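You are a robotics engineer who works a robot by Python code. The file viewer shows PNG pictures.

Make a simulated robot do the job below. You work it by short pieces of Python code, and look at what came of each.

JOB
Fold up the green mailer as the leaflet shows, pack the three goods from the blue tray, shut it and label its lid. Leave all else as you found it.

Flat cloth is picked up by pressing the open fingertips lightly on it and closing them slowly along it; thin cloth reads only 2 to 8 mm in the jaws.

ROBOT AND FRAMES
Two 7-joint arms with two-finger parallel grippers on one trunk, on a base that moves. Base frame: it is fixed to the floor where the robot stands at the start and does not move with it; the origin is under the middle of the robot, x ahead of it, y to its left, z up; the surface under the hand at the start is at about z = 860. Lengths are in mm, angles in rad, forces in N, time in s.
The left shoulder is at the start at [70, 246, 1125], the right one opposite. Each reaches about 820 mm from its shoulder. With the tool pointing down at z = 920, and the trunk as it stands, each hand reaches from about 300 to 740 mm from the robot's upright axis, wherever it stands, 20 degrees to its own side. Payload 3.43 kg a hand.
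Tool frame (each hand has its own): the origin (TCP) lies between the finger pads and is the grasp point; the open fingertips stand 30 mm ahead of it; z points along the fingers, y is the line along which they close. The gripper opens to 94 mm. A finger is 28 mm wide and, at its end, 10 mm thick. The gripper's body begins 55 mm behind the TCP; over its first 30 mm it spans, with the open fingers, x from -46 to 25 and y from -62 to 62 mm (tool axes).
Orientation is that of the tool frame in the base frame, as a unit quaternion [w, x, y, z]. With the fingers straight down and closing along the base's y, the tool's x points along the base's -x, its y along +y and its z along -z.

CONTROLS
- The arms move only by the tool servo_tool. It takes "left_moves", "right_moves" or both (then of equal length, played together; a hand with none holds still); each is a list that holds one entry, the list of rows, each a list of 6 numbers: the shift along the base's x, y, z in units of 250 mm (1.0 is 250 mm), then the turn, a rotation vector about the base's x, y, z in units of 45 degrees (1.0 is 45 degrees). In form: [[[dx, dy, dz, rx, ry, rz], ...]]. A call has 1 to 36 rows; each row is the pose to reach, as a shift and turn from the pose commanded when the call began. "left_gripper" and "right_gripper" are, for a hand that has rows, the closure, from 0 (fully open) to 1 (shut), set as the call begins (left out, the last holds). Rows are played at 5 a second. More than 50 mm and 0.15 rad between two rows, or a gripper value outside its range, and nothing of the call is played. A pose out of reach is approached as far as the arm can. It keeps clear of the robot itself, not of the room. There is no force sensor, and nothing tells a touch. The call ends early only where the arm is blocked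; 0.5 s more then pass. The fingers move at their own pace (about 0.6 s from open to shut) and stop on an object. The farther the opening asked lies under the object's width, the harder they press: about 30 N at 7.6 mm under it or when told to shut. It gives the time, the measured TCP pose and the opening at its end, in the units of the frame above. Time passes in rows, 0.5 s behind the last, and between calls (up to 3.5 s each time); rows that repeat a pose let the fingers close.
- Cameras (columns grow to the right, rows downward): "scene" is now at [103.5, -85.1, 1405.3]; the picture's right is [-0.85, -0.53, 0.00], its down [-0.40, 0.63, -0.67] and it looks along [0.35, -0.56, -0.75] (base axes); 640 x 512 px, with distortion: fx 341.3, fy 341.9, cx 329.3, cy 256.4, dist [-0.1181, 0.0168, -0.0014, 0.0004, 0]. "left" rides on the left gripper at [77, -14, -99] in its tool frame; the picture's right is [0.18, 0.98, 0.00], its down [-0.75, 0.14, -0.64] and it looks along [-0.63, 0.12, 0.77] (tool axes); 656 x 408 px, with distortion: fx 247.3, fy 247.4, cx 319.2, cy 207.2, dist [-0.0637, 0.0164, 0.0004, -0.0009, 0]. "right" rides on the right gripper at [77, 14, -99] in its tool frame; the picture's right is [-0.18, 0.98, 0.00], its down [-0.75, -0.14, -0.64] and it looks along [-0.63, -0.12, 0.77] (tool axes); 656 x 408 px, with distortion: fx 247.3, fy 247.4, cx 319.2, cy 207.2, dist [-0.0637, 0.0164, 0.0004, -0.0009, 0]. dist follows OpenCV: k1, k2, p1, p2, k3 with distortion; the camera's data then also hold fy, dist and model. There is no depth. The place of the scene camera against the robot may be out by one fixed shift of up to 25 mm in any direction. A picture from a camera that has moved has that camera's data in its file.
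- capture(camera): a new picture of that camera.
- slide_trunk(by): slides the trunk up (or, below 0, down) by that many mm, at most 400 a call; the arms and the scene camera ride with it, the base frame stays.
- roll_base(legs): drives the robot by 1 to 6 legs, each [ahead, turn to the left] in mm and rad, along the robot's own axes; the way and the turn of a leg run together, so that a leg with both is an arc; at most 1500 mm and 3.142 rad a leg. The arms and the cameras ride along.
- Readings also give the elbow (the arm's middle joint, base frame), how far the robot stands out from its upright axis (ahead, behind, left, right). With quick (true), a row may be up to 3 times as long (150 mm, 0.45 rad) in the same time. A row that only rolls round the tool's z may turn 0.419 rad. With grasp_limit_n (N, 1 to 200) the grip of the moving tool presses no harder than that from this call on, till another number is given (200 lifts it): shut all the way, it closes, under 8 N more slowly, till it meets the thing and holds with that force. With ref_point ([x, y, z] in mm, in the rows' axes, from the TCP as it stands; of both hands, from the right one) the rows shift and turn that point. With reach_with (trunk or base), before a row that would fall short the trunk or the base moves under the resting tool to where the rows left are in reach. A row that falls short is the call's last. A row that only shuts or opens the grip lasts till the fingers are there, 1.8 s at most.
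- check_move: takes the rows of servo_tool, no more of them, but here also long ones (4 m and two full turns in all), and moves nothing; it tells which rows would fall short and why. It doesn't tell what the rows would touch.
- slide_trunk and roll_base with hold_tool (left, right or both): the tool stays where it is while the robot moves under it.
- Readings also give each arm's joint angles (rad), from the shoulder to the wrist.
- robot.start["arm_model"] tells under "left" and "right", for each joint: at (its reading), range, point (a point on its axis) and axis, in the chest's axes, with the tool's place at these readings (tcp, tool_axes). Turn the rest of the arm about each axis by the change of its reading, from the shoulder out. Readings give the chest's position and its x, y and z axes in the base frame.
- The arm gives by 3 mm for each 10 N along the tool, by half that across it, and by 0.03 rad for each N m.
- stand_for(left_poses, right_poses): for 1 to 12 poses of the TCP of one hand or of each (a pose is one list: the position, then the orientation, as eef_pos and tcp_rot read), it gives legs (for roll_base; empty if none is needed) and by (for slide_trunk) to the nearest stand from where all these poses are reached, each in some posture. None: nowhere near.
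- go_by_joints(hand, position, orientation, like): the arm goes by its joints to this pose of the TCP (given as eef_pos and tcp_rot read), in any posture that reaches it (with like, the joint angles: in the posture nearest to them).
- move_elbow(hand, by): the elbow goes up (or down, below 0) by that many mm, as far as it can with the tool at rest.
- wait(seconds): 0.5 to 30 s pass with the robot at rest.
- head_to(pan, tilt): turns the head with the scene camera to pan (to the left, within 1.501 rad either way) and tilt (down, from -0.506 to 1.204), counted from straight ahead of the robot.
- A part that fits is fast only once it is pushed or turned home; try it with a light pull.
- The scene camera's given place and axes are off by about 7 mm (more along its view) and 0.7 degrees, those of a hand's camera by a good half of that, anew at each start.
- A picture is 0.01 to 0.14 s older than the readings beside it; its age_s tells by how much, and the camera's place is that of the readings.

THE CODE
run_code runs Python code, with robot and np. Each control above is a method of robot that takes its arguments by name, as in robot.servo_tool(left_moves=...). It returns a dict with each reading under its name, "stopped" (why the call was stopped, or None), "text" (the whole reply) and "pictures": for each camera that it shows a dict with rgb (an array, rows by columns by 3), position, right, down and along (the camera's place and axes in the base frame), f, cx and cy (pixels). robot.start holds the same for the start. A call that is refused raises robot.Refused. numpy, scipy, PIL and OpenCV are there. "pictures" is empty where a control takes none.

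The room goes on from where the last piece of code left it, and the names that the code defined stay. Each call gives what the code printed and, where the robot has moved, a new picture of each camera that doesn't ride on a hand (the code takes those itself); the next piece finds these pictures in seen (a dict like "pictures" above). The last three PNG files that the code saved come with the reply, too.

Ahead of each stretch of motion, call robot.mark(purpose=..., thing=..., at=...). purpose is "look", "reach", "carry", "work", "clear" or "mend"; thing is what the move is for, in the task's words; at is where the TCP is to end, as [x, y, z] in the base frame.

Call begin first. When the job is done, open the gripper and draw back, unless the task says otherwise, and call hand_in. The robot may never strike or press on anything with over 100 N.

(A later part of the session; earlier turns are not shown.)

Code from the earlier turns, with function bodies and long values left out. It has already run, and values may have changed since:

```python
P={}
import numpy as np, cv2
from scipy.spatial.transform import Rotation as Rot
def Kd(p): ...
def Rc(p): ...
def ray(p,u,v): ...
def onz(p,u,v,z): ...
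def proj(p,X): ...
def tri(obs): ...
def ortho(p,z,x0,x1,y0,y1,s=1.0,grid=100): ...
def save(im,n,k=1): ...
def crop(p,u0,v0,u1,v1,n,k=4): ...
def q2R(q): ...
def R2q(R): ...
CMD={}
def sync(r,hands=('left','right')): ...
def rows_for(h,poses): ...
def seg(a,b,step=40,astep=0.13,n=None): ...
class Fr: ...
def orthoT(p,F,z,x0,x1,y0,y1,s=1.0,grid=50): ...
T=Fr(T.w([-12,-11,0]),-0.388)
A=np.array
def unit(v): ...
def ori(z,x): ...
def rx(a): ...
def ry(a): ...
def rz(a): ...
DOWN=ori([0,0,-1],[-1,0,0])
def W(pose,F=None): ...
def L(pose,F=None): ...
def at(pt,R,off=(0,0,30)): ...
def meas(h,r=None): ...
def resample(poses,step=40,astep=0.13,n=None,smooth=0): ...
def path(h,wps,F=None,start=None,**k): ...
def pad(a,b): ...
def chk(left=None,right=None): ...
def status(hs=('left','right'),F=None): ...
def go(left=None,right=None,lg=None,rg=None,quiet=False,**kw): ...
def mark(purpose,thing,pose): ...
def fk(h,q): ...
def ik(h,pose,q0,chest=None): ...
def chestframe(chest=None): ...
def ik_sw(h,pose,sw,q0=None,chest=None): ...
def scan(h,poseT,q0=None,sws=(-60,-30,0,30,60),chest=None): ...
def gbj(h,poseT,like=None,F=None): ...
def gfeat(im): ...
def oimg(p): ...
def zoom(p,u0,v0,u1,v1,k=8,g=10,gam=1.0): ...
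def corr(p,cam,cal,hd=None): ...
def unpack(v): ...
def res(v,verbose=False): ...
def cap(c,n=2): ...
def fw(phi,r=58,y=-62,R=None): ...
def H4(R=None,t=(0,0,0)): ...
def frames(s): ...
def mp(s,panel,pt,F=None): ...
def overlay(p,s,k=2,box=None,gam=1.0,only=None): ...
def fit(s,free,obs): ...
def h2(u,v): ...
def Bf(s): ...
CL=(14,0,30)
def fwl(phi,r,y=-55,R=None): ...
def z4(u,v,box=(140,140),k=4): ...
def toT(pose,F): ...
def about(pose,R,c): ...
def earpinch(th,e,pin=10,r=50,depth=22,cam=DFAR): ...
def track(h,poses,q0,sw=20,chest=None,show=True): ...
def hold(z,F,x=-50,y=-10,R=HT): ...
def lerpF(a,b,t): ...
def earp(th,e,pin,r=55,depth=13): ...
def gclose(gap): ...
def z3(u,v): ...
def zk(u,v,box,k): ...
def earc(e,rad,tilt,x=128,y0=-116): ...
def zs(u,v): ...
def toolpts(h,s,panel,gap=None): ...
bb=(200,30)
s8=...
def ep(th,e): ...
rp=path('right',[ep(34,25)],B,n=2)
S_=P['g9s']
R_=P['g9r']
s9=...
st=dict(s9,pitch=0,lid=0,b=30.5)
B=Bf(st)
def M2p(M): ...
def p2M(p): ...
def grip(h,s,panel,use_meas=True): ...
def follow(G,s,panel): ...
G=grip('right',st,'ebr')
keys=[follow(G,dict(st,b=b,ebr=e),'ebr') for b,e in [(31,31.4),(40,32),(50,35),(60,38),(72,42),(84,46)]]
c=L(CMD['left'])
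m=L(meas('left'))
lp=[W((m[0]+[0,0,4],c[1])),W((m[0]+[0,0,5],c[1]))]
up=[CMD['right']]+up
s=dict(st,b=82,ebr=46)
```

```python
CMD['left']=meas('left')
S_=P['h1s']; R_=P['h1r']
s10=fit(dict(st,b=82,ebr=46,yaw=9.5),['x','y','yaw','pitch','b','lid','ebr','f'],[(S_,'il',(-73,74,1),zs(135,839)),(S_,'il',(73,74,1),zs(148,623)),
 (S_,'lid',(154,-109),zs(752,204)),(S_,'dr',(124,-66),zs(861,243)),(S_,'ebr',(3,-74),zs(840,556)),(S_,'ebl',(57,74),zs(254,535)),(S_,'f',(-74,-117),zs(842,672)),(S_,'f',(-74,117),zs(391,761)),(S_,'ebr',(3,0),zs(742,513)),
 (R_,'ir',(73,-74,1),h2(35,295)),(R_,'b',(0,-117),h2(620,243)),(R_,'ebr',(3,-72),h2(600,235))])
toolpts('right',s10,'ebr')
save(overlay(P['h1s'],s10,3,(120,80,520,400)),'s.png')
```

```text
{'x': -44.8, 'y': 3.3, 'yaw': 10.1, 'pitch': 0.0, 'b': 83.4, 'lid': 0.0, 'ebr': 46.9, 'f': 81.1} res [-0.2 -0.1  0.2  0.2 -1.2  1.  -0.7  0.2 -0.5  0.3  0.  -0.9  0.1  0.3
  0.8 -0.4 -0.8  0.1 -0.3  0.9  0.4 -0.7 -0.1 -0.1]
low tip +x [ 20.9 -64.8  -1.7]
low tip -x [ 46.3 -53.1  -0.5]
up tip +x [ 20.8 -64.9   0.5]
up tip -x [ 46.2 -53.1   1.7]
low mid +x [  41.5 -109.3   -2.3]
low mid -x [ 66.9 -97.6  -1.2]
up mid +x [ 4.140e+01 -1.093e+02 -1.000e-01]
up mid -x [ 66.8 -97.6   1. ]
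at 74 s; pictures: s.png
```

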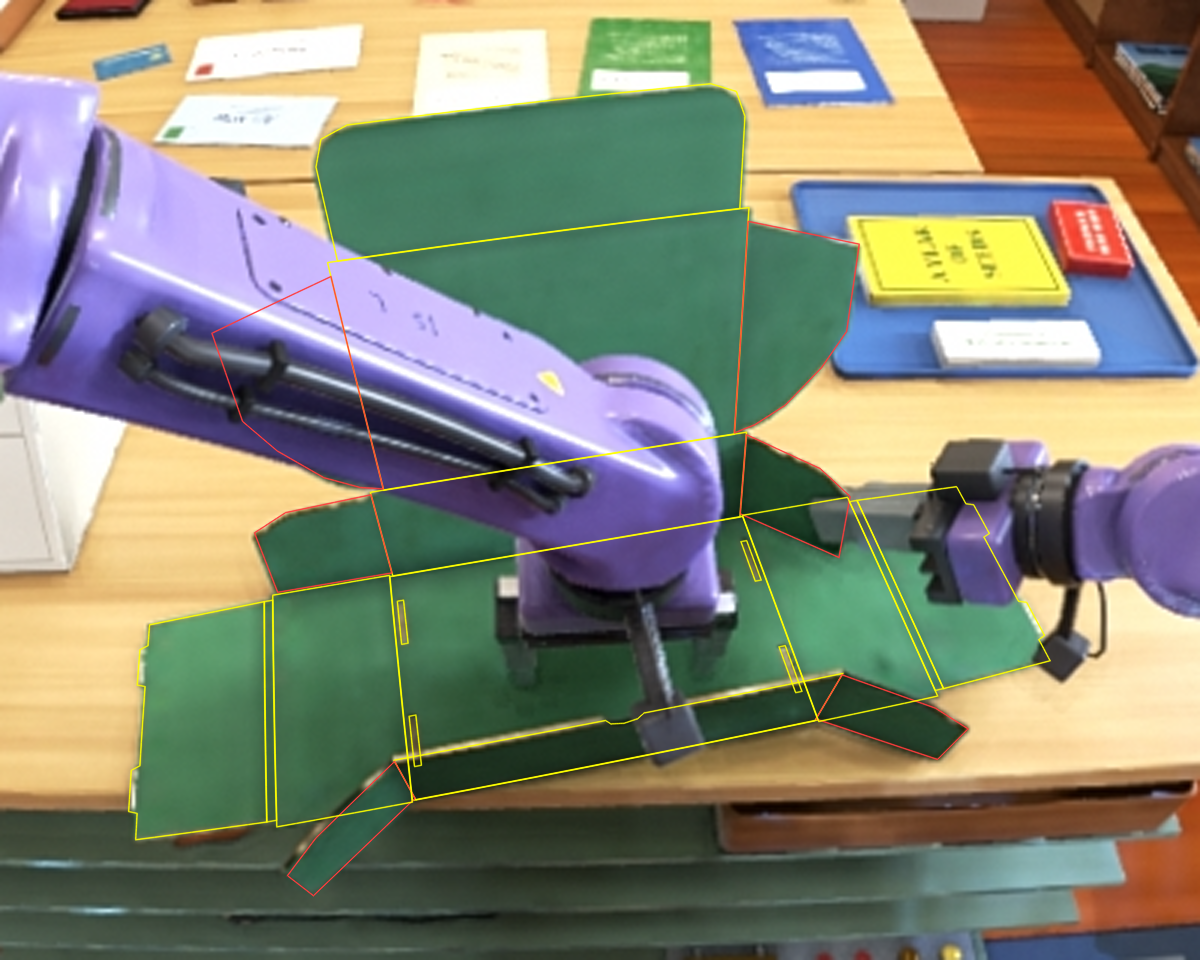

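```python
st=dict(s10)
G=grip('right',st,'ebr',use_meas=False)
ks=[dict(b=72,ebr=46),dict(b=60,ebr=45),dict(b=50,ebr=45,x=-46,yaw=9),dict(b=42,ebr=45,x=-49,y=3.6,yaw=6),dict(b=37,ebr=45,x=-52,y=4,yaw=3)]
dn=resample([CMD['right']]+[follow(G,dict(st,**k),'ebr') for k in ks],step=14,astep=0.12)
st=dict(st,**ks[-1]); B=Bf(st)
lp=[CMD['left']]*2+path('left',[at([2,28,13],DOWN),at([5,30,9],DOWN)],B,n=len(dn)-2)+[W(at([5,30,z],DOWN),B) for z in (9,2,-3,-7)]
print(len(dn)); chk(lp,dn)
mark('work','back wall of the green mailer',dn[-1])
go(lp,dn)
P['h2r']=cap('right'); P['h2s']=cap('scene'); P['h2l']=cap('left')
save(overlay(P['h2r'],st,gam=0.7),'r.png'); save(overlay(P['h2s'],st,3,(120,80,520,400)),'s.png'); save(overlay(P['h2l'],st),'l.png')
```

```text
7
every row is in reach
t 76.7 chest [-527.3   -5.9  273.6]
left tcp [-46.8  34.8  33. ] err [ 1.8  0.6 10. ] aerr [ 0.1 -0.3  0. ] z [ 0.01  0.   -1.  ] gap 94.4 q [ 2.15  0.2   0.76  1.72 -0.69 -1.07  1.44] elb [-192.  268.  405.]
right tcp [  35.6 -170.8   77.6] err [-1.1 -2.5  0.8] aerr [-0.3 -0.6 -0.5] z [ 0.01  0.64 -0.77] gap 2.1 q [ 1.4   0.83  1.66  1.47 -0.68 -1.37  0.3 ] elb [-254. -454.  235.]
at 77 s; pictures: scene, r.png, s.png, l.png
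```

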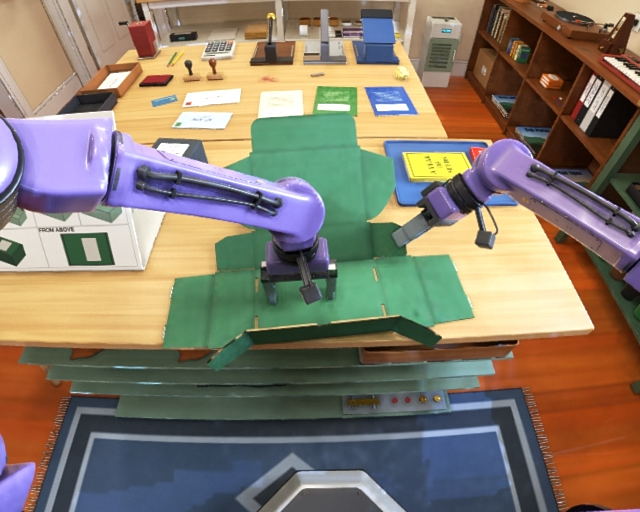

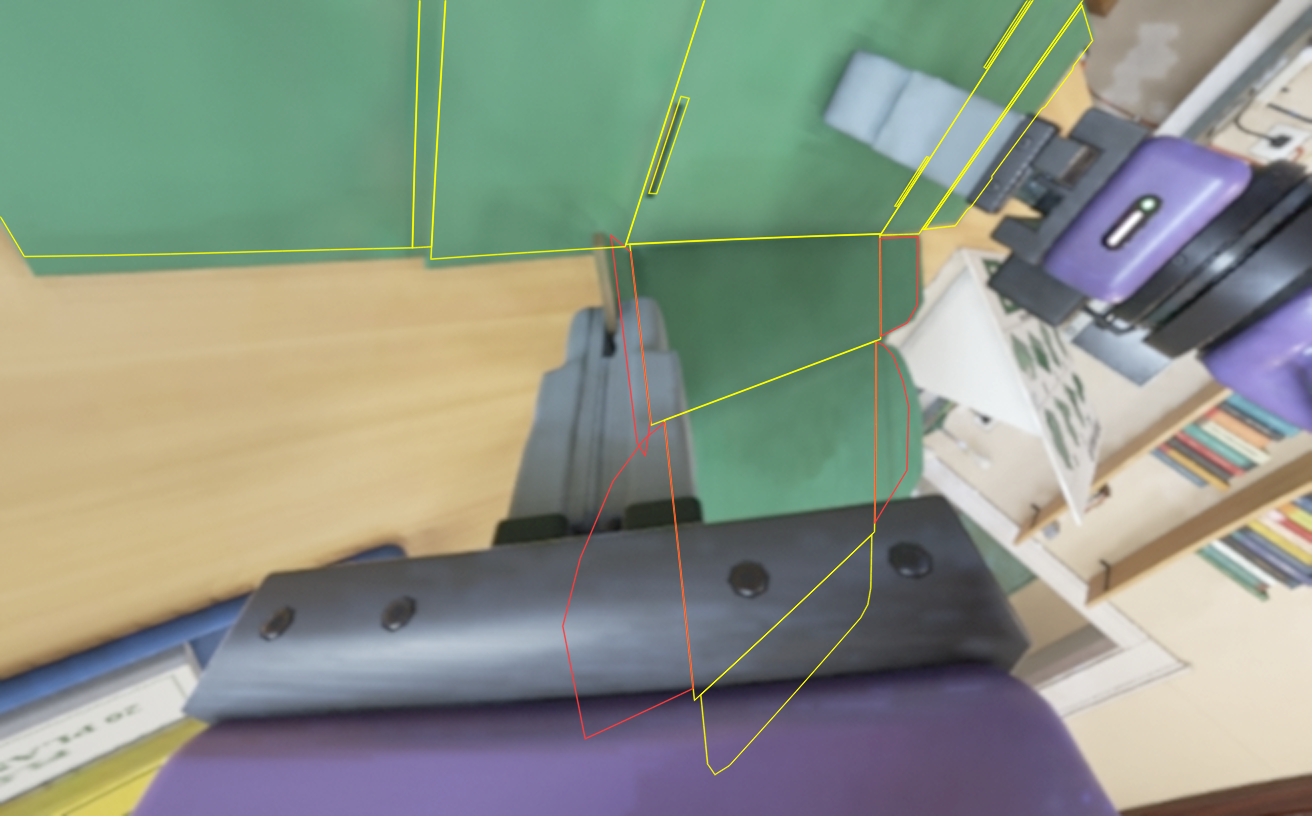

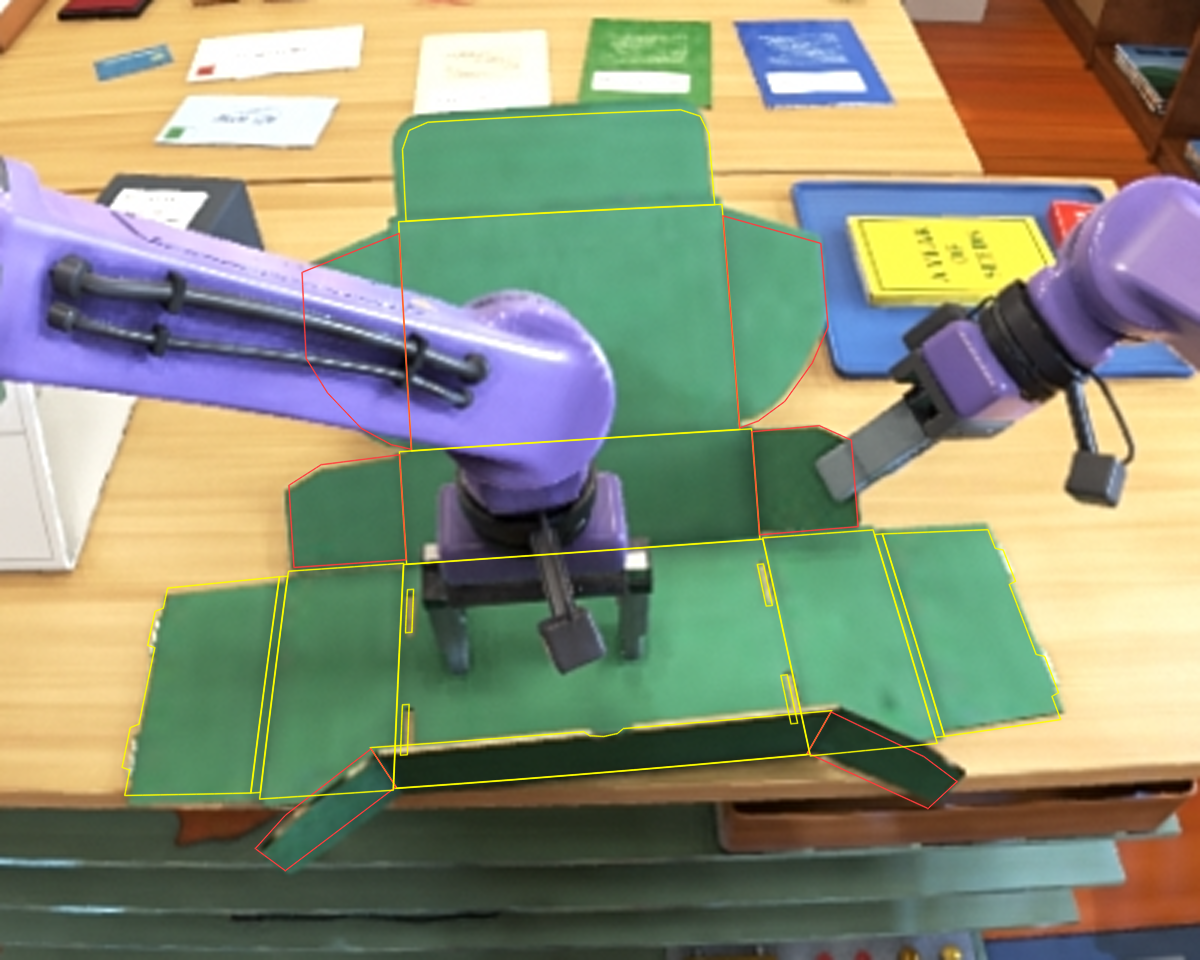

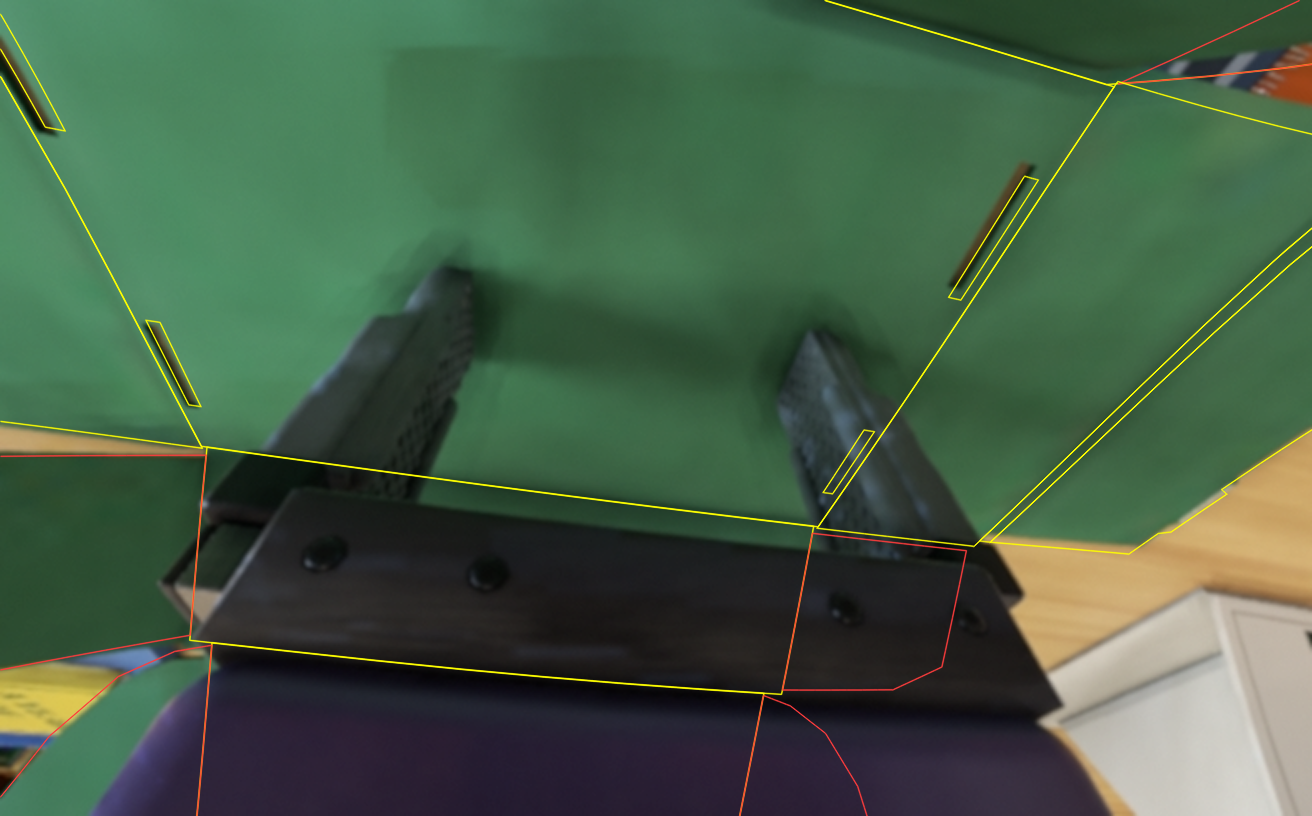

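```python
st=fit(st,['x','y','yaw'],[(P['h2l'],'base',(-58.5,113.7,1),h2(1028,164)),(P['h2l'],'base',(-25.5,113.7,1),h2(955,288)),(P['h2l'],'base',(-25.5,-113.7,1),h2(48,133)),(P['h2l'],'base',(58.5,-113.7,1),h2(194,406)),(P['h2r'],'ir',(73,-74,1),h2(35,275)),(P['h2r'],'sr',(80,-76,1),h2(427,267))])
B=Bf(st)
def earpush(side,wall,thw,ec,rho,q,pin,r,off,s=None,flip=False):
    "pose with tool point off at angle ec, radius rho round an ear's crease; side +1 left, -1 right"
    s=dict(s or st); s[wall]=thw; d=1 if wall=='b' else -1
    u,n=rho*np.cos(np.radians(ec)),rho*np.sin(np.radians(ec))
    cq,sq,cp,sp=np.cos(np.radians(q)),np.sin(np.radians(q)),np.cos(np.radians(pin)),np.sin(np.radians(pin))
    back=A([d*sp,side*cq*cp,sq*cp]); cam=A([-d*cp,side*cq*sp,sq*sp])*(-1 if flip else 1)
    return W(M2p(frames(s)[wall]@p2M(at([d*r,side*(117+u),n],ori(-back,cam),off))))
GE=45.; LT=(0,-GE/2-5,29)
ks=[(35,28,58),(36,45,57),(36,62,56),(34,80,55),(30,98,55),(26,115,55),(21,132,55),(16,150,55),(12,165,55)]
rp=resample([CMD['right']]+[earpush(-1,'b',t,e,rho,45,26,31,LT) for t,e,rho in ks],step=15,astep=0.12)
print(len(rp)); chk(right=rp)
mark('work','right back ear of the green mailer',rp[-1])
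go(right=rp,rg=gclose(GE))
P['h3r']=cap('right'); P['h3s']=cap('scene'); P['h3l']=cap('left')
s=dict(st,b=12,ebr=173)
save(overlay(P['h3r'],s,gam=0.7),'r.png'); save(overlay(P['h3s'],s,3,(120,80,520,400)),'s.png')
```

```text
{'x': -52.7, 'y': 2.6, 'yaw': 4.0} res [ 2.2  0.5  0.4  1.1 -1.7  0.1 -0.8  1.8 -0.9  0.7  2.2  0.4]
11
every row is in reach
t 79.6 chest [-527.9   -6.   277.1]
left tcp [-46.7  34.7  32.9] err [1.8 0.5 9.9] aerr [ 0.1 -0.3  0. ] z [ 0.01  0.   -1.  ] gap 94.4 q [ 2.14  0.2   0.75  1.72 -0.7  -1.06  1.44] elb [-193.  266.  408.]
right tcp [ 63.3 -55.6  62. ] err [ 1.  -3.1 -0.5] aerr [-0.   0.1  0.1] z [-0.34  0.61 -0.71] gap 45.1 q [ 1.44  0.22  1.56  0.73 -0.28 -1.82  0.64] elb [-176. -299.  232.]
at 80 s; pictures: scene, r.png, s.png
```

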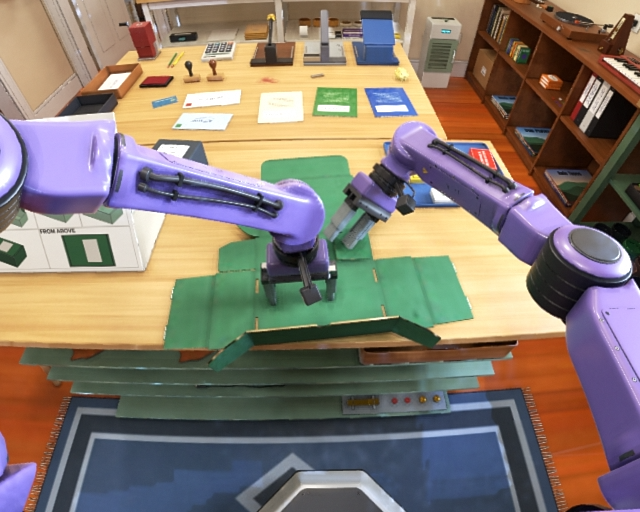

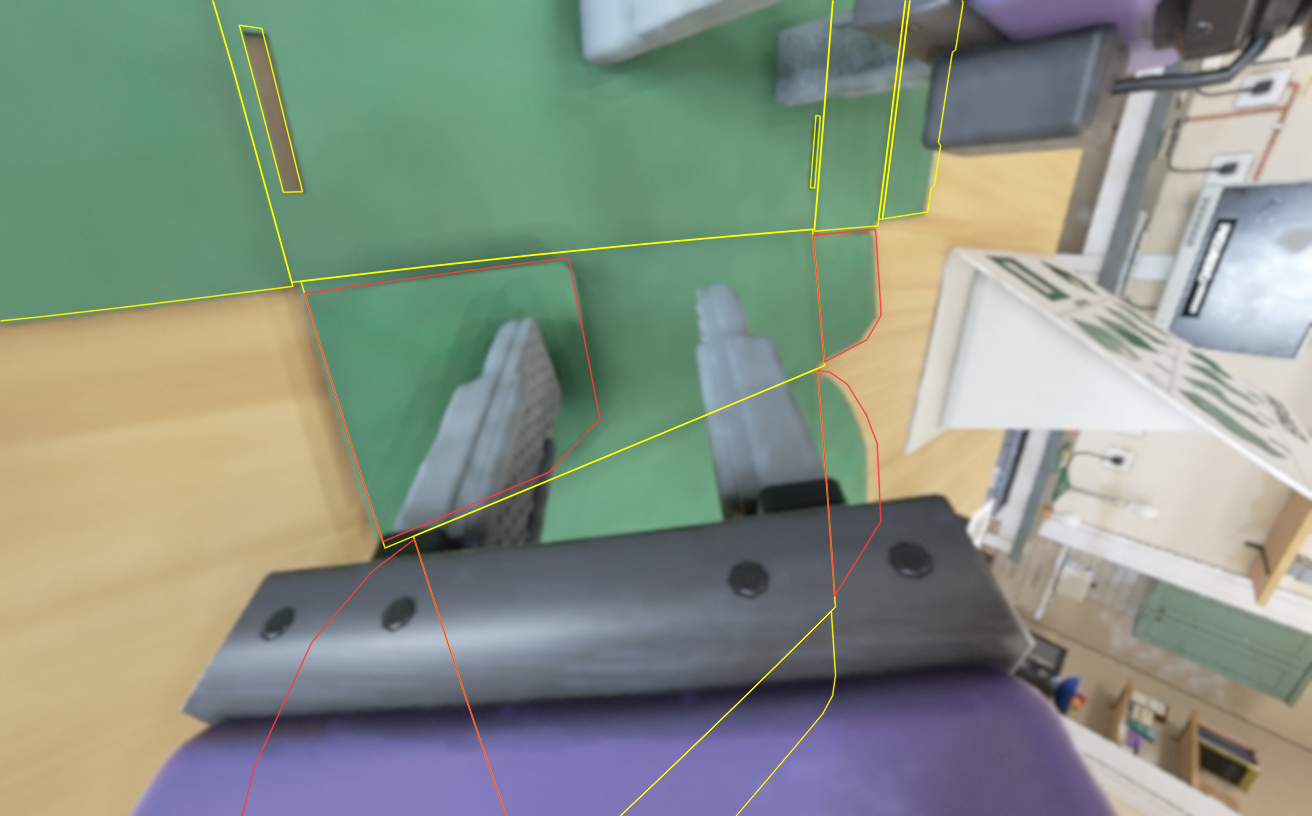

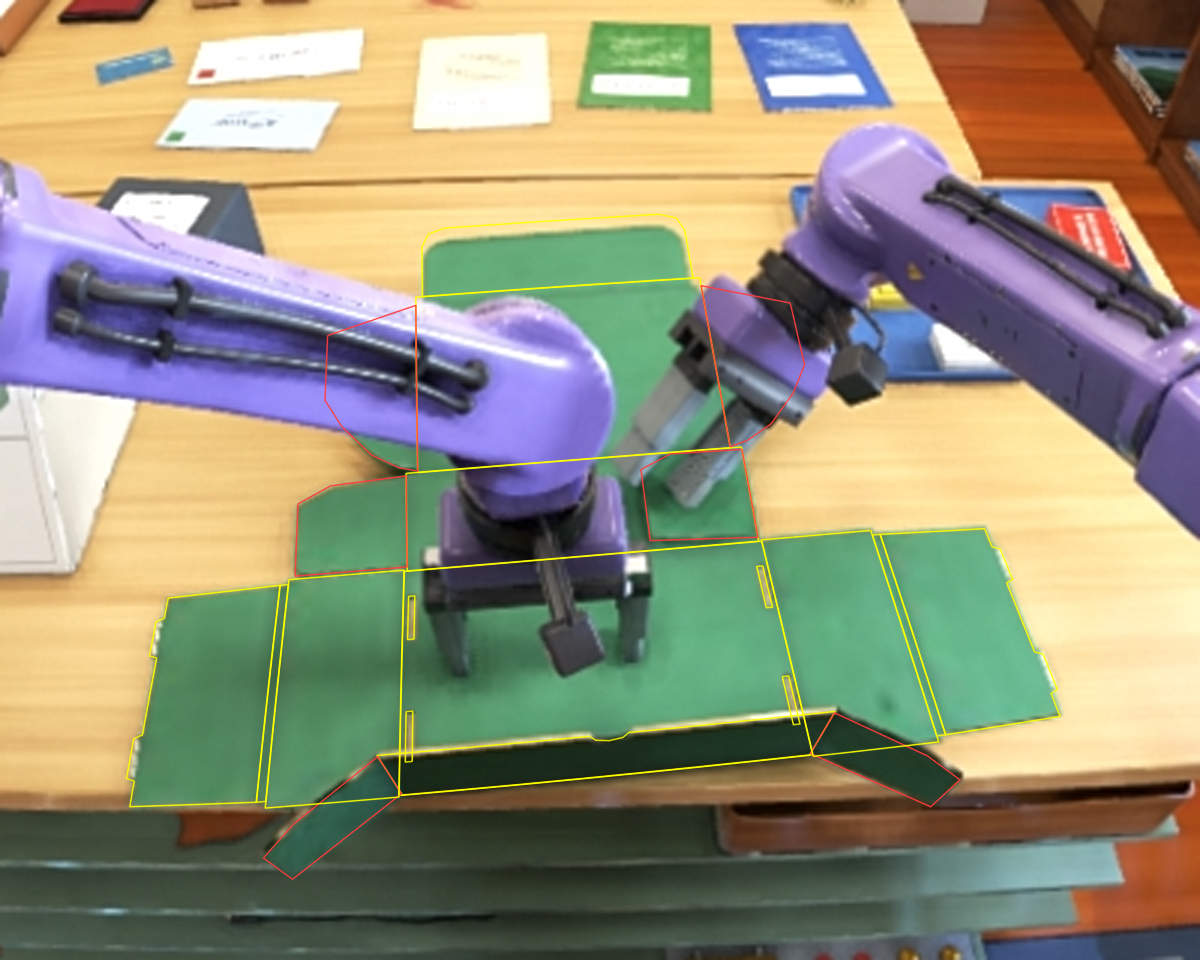

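```python
TC=(0,0,29)
rel=[earpush(-1,'b',t,e,rho,45,26,31,TC) for t,e,rho in [(18,140,52),(25,116,52),(31,92,54),(33,70,60)]]
RF=ori([-0.27,0.54,-0.80],[-1,0,0])
def earpt(side,wall,thw,ec,rho,r,R,off=TC):
    s=dict(st); s[wall]=thw; d=1 if wall=='b' else -1
    X=(frames(s)[wall]@A([d*r,side*(117+rho*np.cos(np.radians(ec))),rho*np.sin(np.radians(ec)),1]))[:3]
    return W(at(B.l(T.w(X)),R,off),B)
start=earpt(-1,'f',79,-58,52,42,RF)
sB=L(start,B)[0]+RF.apply(TC); print(sB)
rp=resample([CMD['right']]+rel,step=22)
rp+=resample([rel[-1],W(at([40,-172,85],RF,TC),B),W(at([-100,-160,105],RF,TC),B),W(at([-135,-150,85],RF,TC),B),start],step=32,smooth=2)
print(len(rp)); chk(right=rp)
mark('reach','right front ear of the green mailer',rp[-1])
go(right=rp,rg=1)
P['h4r']=cap('right'); P['h4s']=cap('scene'); P['h4l']=cap('left')
st.update(b=35,ebr=83)
save(overlay(P['h4r'],st,gam=0.7),'r.png'); save(overlay(P['h4s'],st,3,(120,80,520,400)),'s.png'); save(overlay(P['h4l'],st),'l.png')
```

```text
[-130.28536182 -144.55580174   35.38100026]
16
every row is in reach
t 84.1 chest [-528.4   -6.2  274.4]
left tcp [-46.7  34.7  32.9] err [1.8 0.5 9.9] aerr [ 0.1 -0.3  0. ] z [ 0.01  0.   -1.  ] gap 94.4 q [ 2.15  0.2   0.75  1.72 -0.69 -1.07  1.44] elb [-193.  270.  408.]
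right tcp [-165.6 -168.2   61.2] err [-1.8 -2.5  2.7] aerr [-0.1  0.   0.2] z [-0.31  0.52 -0.8 ] gap 0.0 q [ 1.56  1.15  1.39  2.1  -0.62 -1.43  1.01] elb [-327. -512.  261.]
at 84 s; pictures: scene, r.png, s.png, l.png
```

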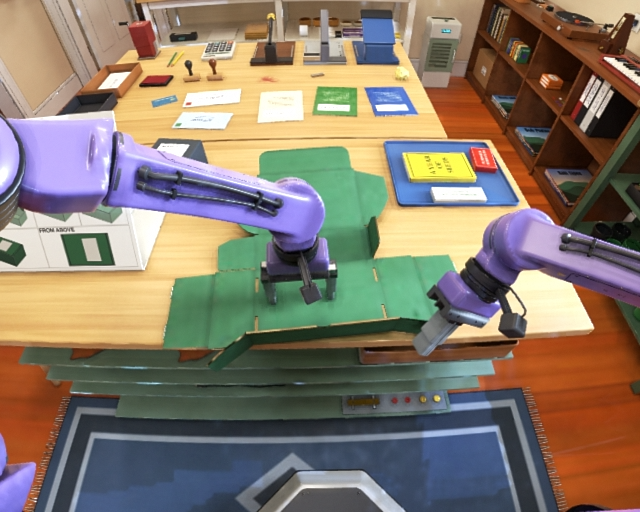

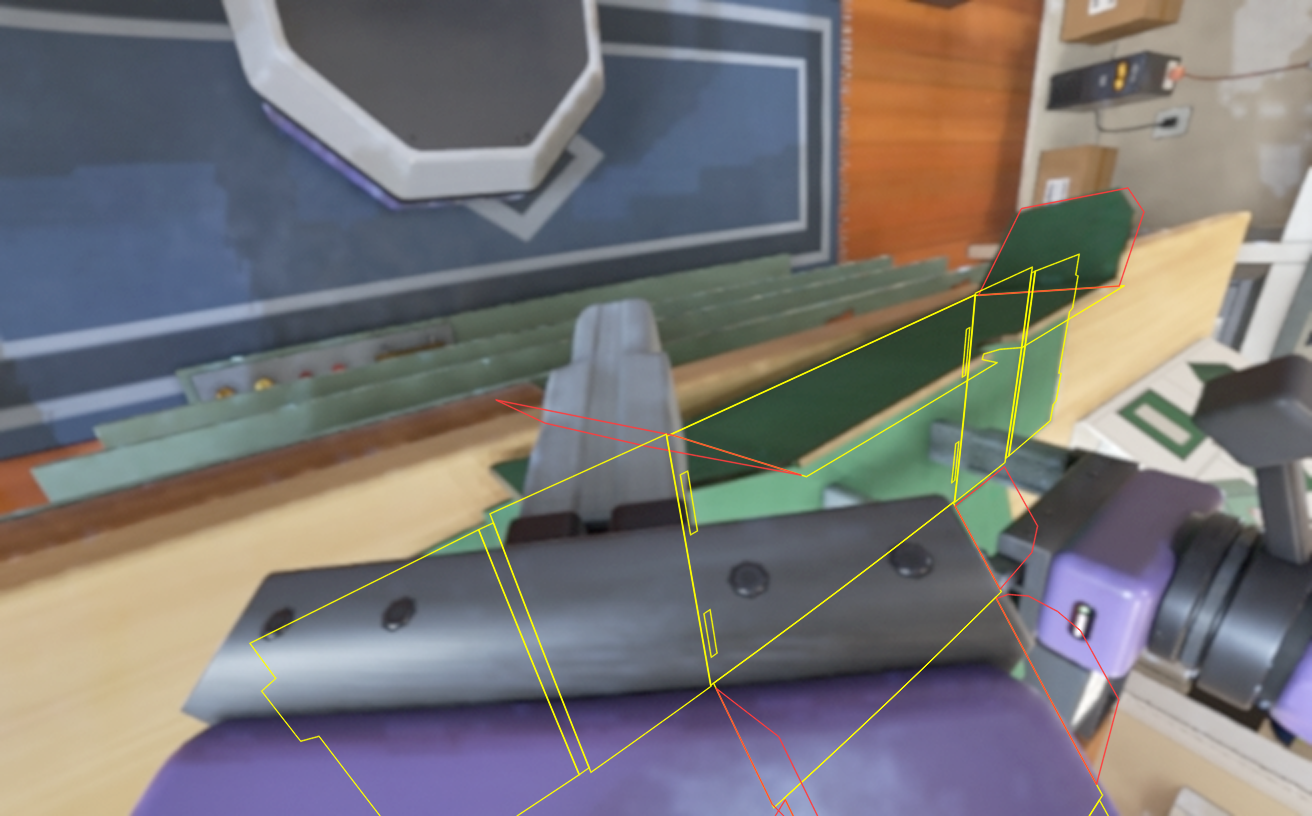

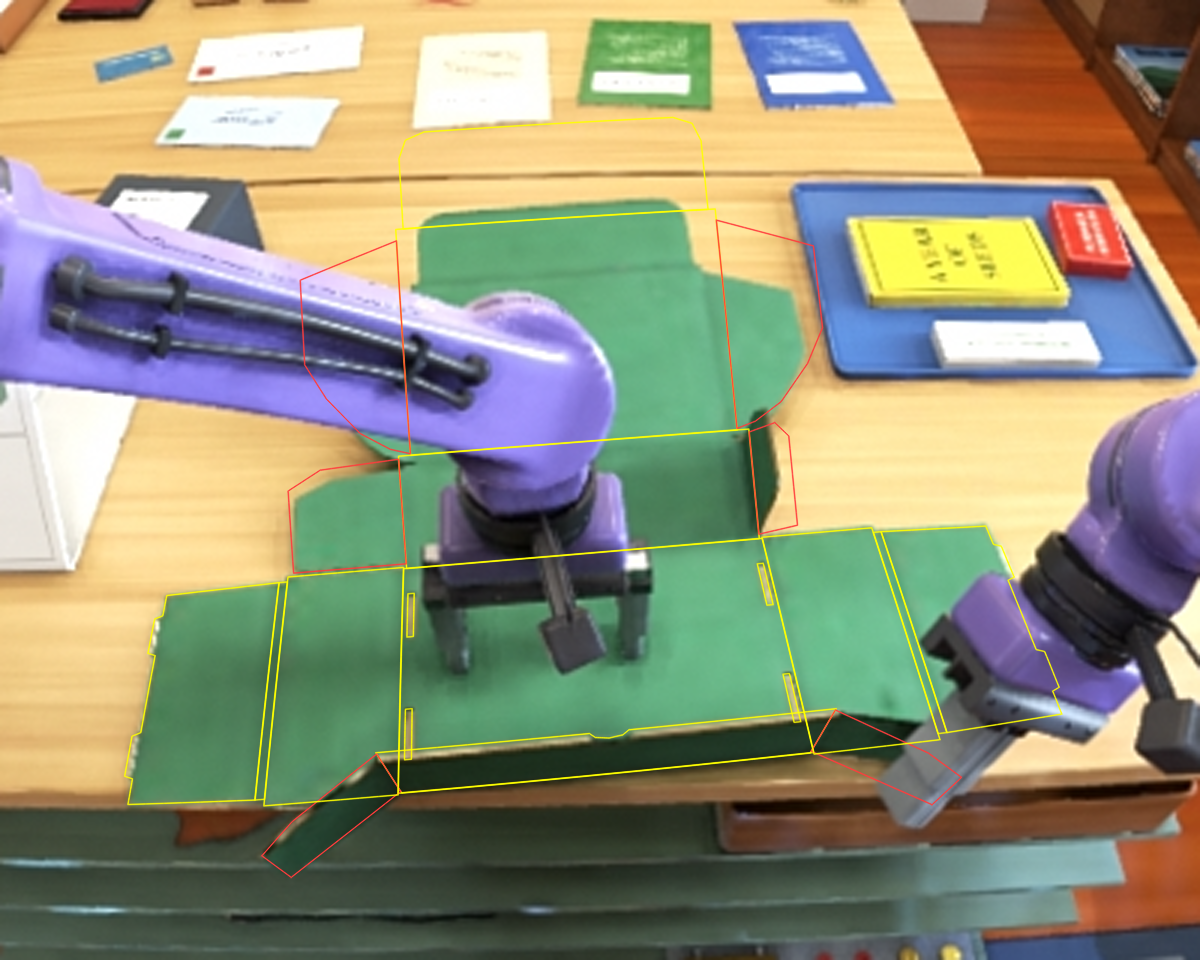

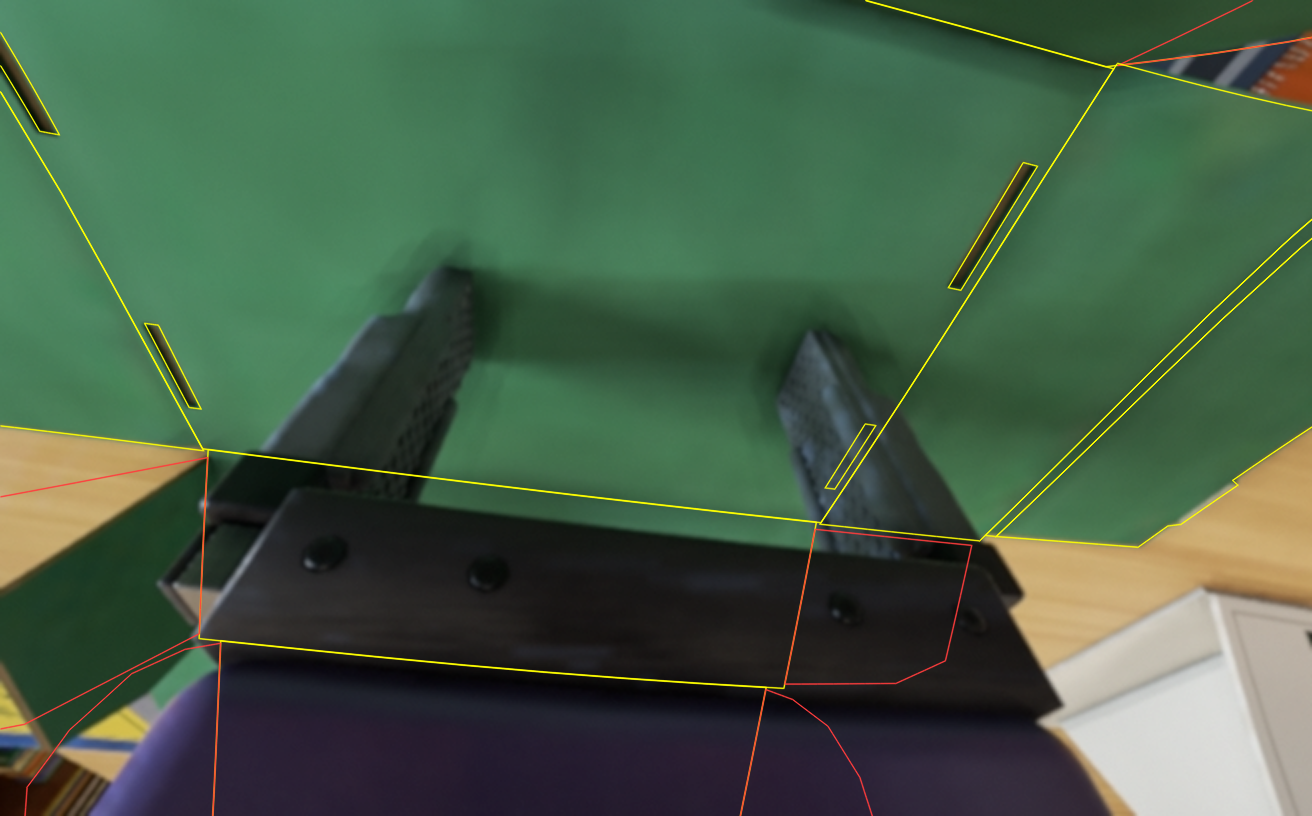

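```python
S_=P['h4s']
s11=fit(dict(st,b=17,ebr=88),['b','lid','ebr','f','efl','efr'],[(S_,'lid',(154,-109),zs(699,267)),(S_,'dr',(124,-66),zs(790,291)),(S_,'ebl',(57,74),zs(294,505)),(S_,'lid',(0,109),zs(415,463)),(S_,'ebr',(3,-74),zs(779,487)),(S_,'ebr',(69,-52),zs(760,411)),
 (P['h4l'],'ebr',(3,-74),h2(-5,592)),(P['h4l'],'ebr',(57,-74),h2(45,752)),(S_,'f',(-74,117),zs(376,756)),(S_,'f',(-74,-117),zs(836,712)),(S_,'efl',(-57,74),zs(265,852)),(P['h4r'],'efr',(-3,-74),h2(491,466)),(P['h4r'],'f',(-74,117),h2(1120,281))])
save(overlay(S_,s11,5,(300,190,450,360)),'s.png')
```

```text
{'b': 21.2, 'lid': -10.0, 'ebr': 94.7, 'f': 79.7, 'efl': -33.8, 'efr': -13.7} res [ 0.6 -0.   0.9  0.4 -0.3 -3.3 -0.3 -0.5 -3.4  3.7 -3.1  0.4 -2.2  0.8
  1.3  3.3 -0.2 -0.1  0.1 -0.1 -1.7  1.1  0.2 -0.   1.9  0.3]
at 84 s; pictures: s.png
```

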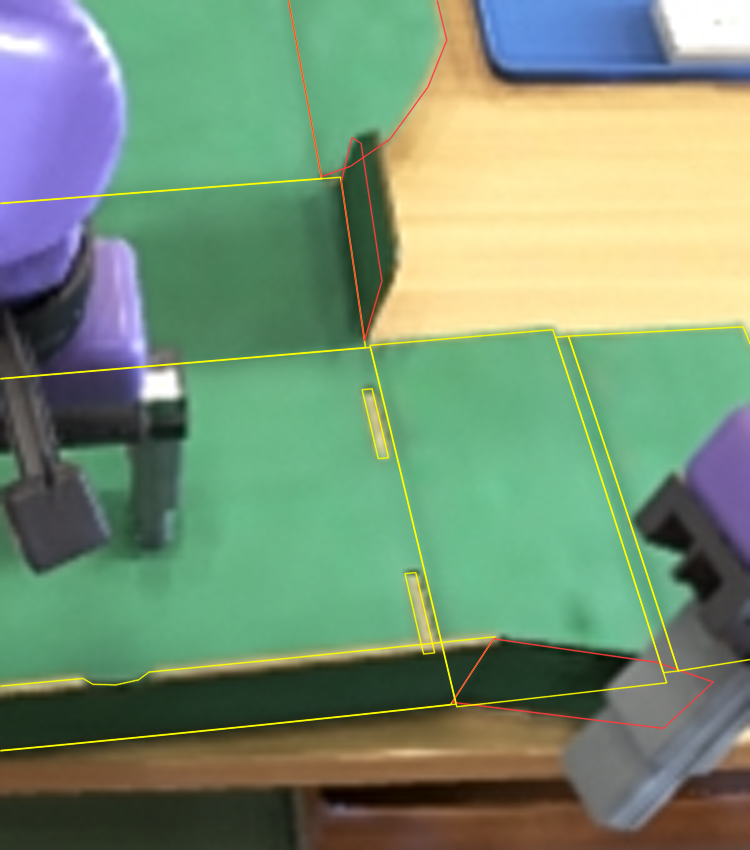

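```python
st=dict(s11,ebr=92)
def fork(side,u,n,r=40,tilt=0,thw=81):
    R=ori([np.cos(np.radians(tilt)),0,-np.sin(np.radians(tilt))],[0,side,0])
    return W(M2p(frames(dict(st,f=thw))['f']@p2M(at([-r,side*(117+u),n],R,TC))))
k0=fork(-1,40,-60,tilt=18)
rp=resample([CMD['right'],k0],step=20,astep=0.14)
rp+=resample([k0,fork(-1,42,-30,tilt=10),fork(-1,40,-6,tilt=4),fork(-1,32,8),fork(-1,14,12),fork(-1,-10,14),fork(-1,-38,14.5)],step=14,astep=0.12,smooth=1)
print(len(rp),L(k0,B)[1].apply([0,0,1]),L(rp[-1],B)[1].apply([0,0,1])); chk(right=rp)
```

```text
21 [-1.56942709e-01 -1.38777878e-17 -9.87607709e-01] [ 1.55926180e-01 -1.38777878e-17 -9.87768711e-01]
every row is in reach
at 84 s; pictures: scene
```

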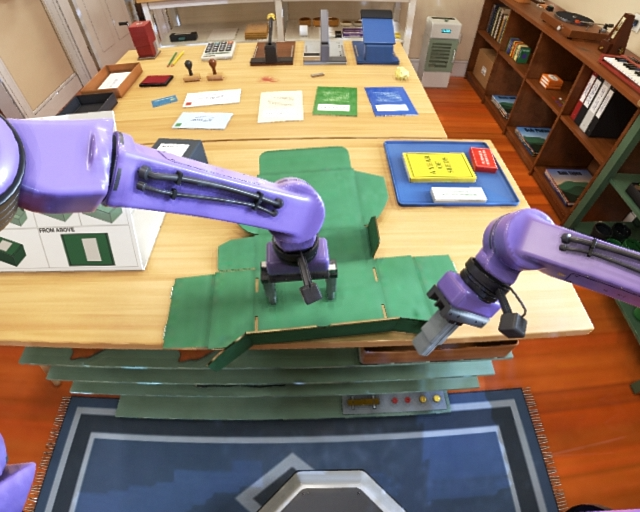

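```python
mark('work','right front ear of the green mailer',rp[-1])
go(right=rp,rg=gclose(36))
P['i1r']=cap('right'); P['i1s']=cap('scene'); P['i1l']=cap('left')
s=dict(st,f=85,efr=146)
save(overlay(P['i1r'],s,gam=0.7),'r.png'); save(overlay(P['i1s'],s,3,(120,80,520,400)),'s.png')
```

```text
t 88.8 chest [-527.2   -7.2  272. ]
left tcp [-48.8  31.5  32. ] err [-0.2 -2.7  9. ] aerr [ 0.1 -0.3  0.1] z [ 0.01  0.   -1.  ] gap 93.6 q [ 2.15  0.2   0.76  1.73 -0.68 -1.07  1.45] elb [-190.  269.  406.]
right tcp [-124.6  -83.7   75.3] err [-2.1 -2.2  2.3] aerr [-0.3 -0.3 -0. ] z [ 0.16  0.01 -0.99] gap 36.1 q [ 1.59  0.65  1.52  2.14 -1.16 -1.83  0.41] elb [-220. -411.  269.]
at 89 s; pictures: scene, r.png, s.png
```

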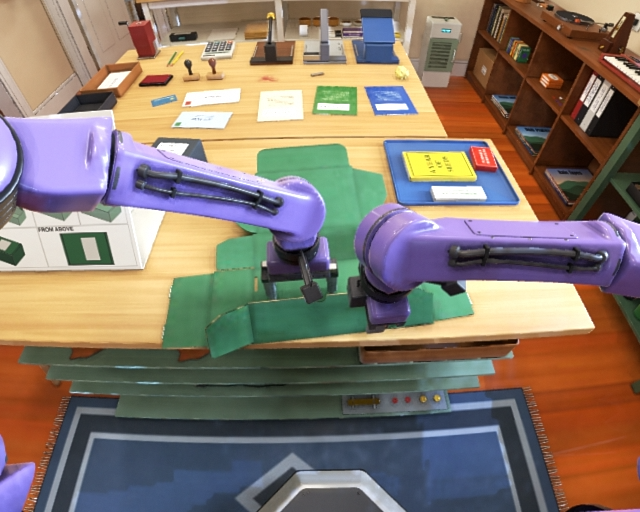

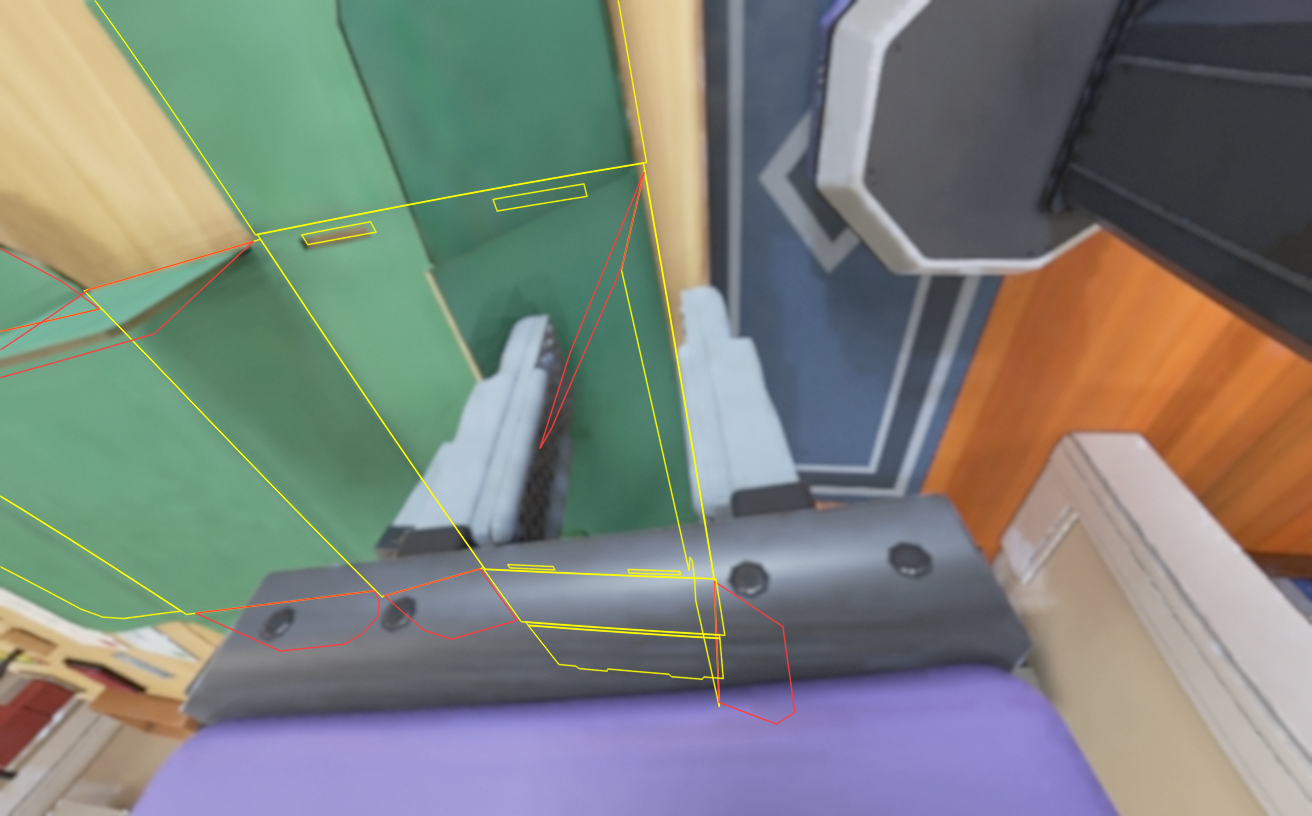

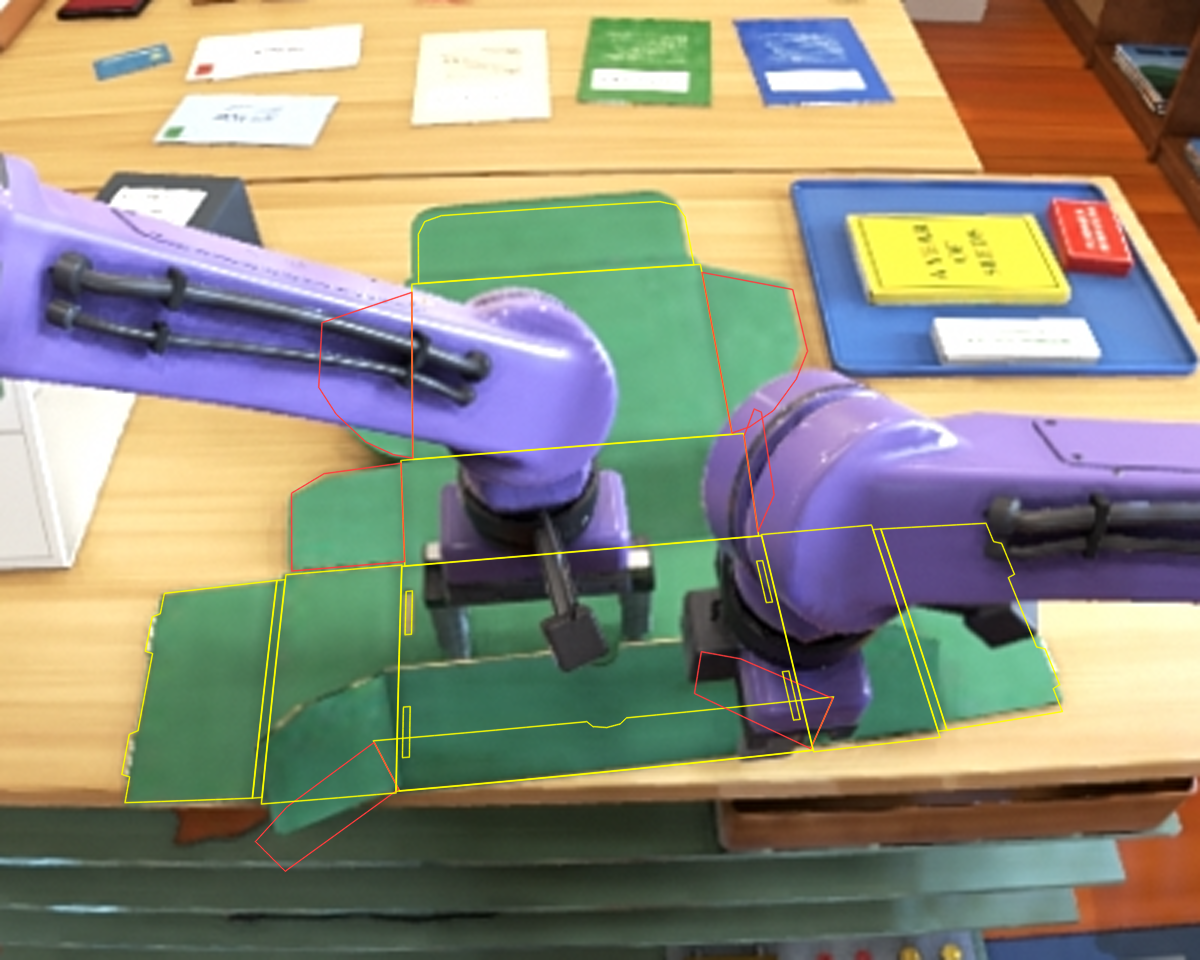

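```python
k1=fork(-1,44,-50,r=30,tilt=12)
rp=resample([CMD['right'],fork(-1,-20,-8),fork(-1,20,-32,r=34,tilt=6),k1],step=20,smooth=1)
HB=ry(-5)*DOWN
n=len(rp)
lp=[CMD['left']]*(n-2)+[W(at(p,R,o),B) for p,R,o in [([6,30,7],DOWN,(0,0,30)),([-12,33,12],DOWN,(0,0,30)),([-55,42,12],ry(-3)*DOWN,CL),([-74,45,9],HB,CL),([-76.5,45,3],HB,CL),([-76.5,45,-2],HB,CL),([-76.5,45,-7],HB,CL)]]
chk(lp,rp)
mark('mend','right front ear of the green mailer',rp[-1])
go(lp,rp)
P['i2r']=cap('right'); P['i2s']=cap('scene'); P['i2l']=cap('left')
s=dict(st,f=80,efr=-15)
save(overlay(P['i2r'],s,gam=0.7),'r.png'); save(overlay(P['i2s'],s,3,(120,80,520,400)),'s.png'); save(overlay(P['i2l'],s,gam=0.7),'l.png')
```

```text
every row is in reach
t 91.6 chest [-526.8   -5.8  273.5]
left tcp [-120.3   42.6   33.6] err [ 0.5 -0.3  9.5] aerr [ 0.1 -0.3  0.2] z [ 0.09  0.01 -1.  ] gap 94.0 q [ 2.35  0.18  0.7   2.07 -0.89 -0.84  1.69] elb [-223.  264.  452.]
right tcp [-174.5 -168.4   55.1] err [-1.7 -1.2  1.8] aerr [-0.1 -0.4  0. ] z [-0.05 -0.   -1.  ] gap 36.2 q [ 1.54  0.96  1.5   2.29 -1.01 -1.86  0.25] elb [-279. -481.  257.]
at 92 s; pictures: scene, r.png, s.png, l.png
```

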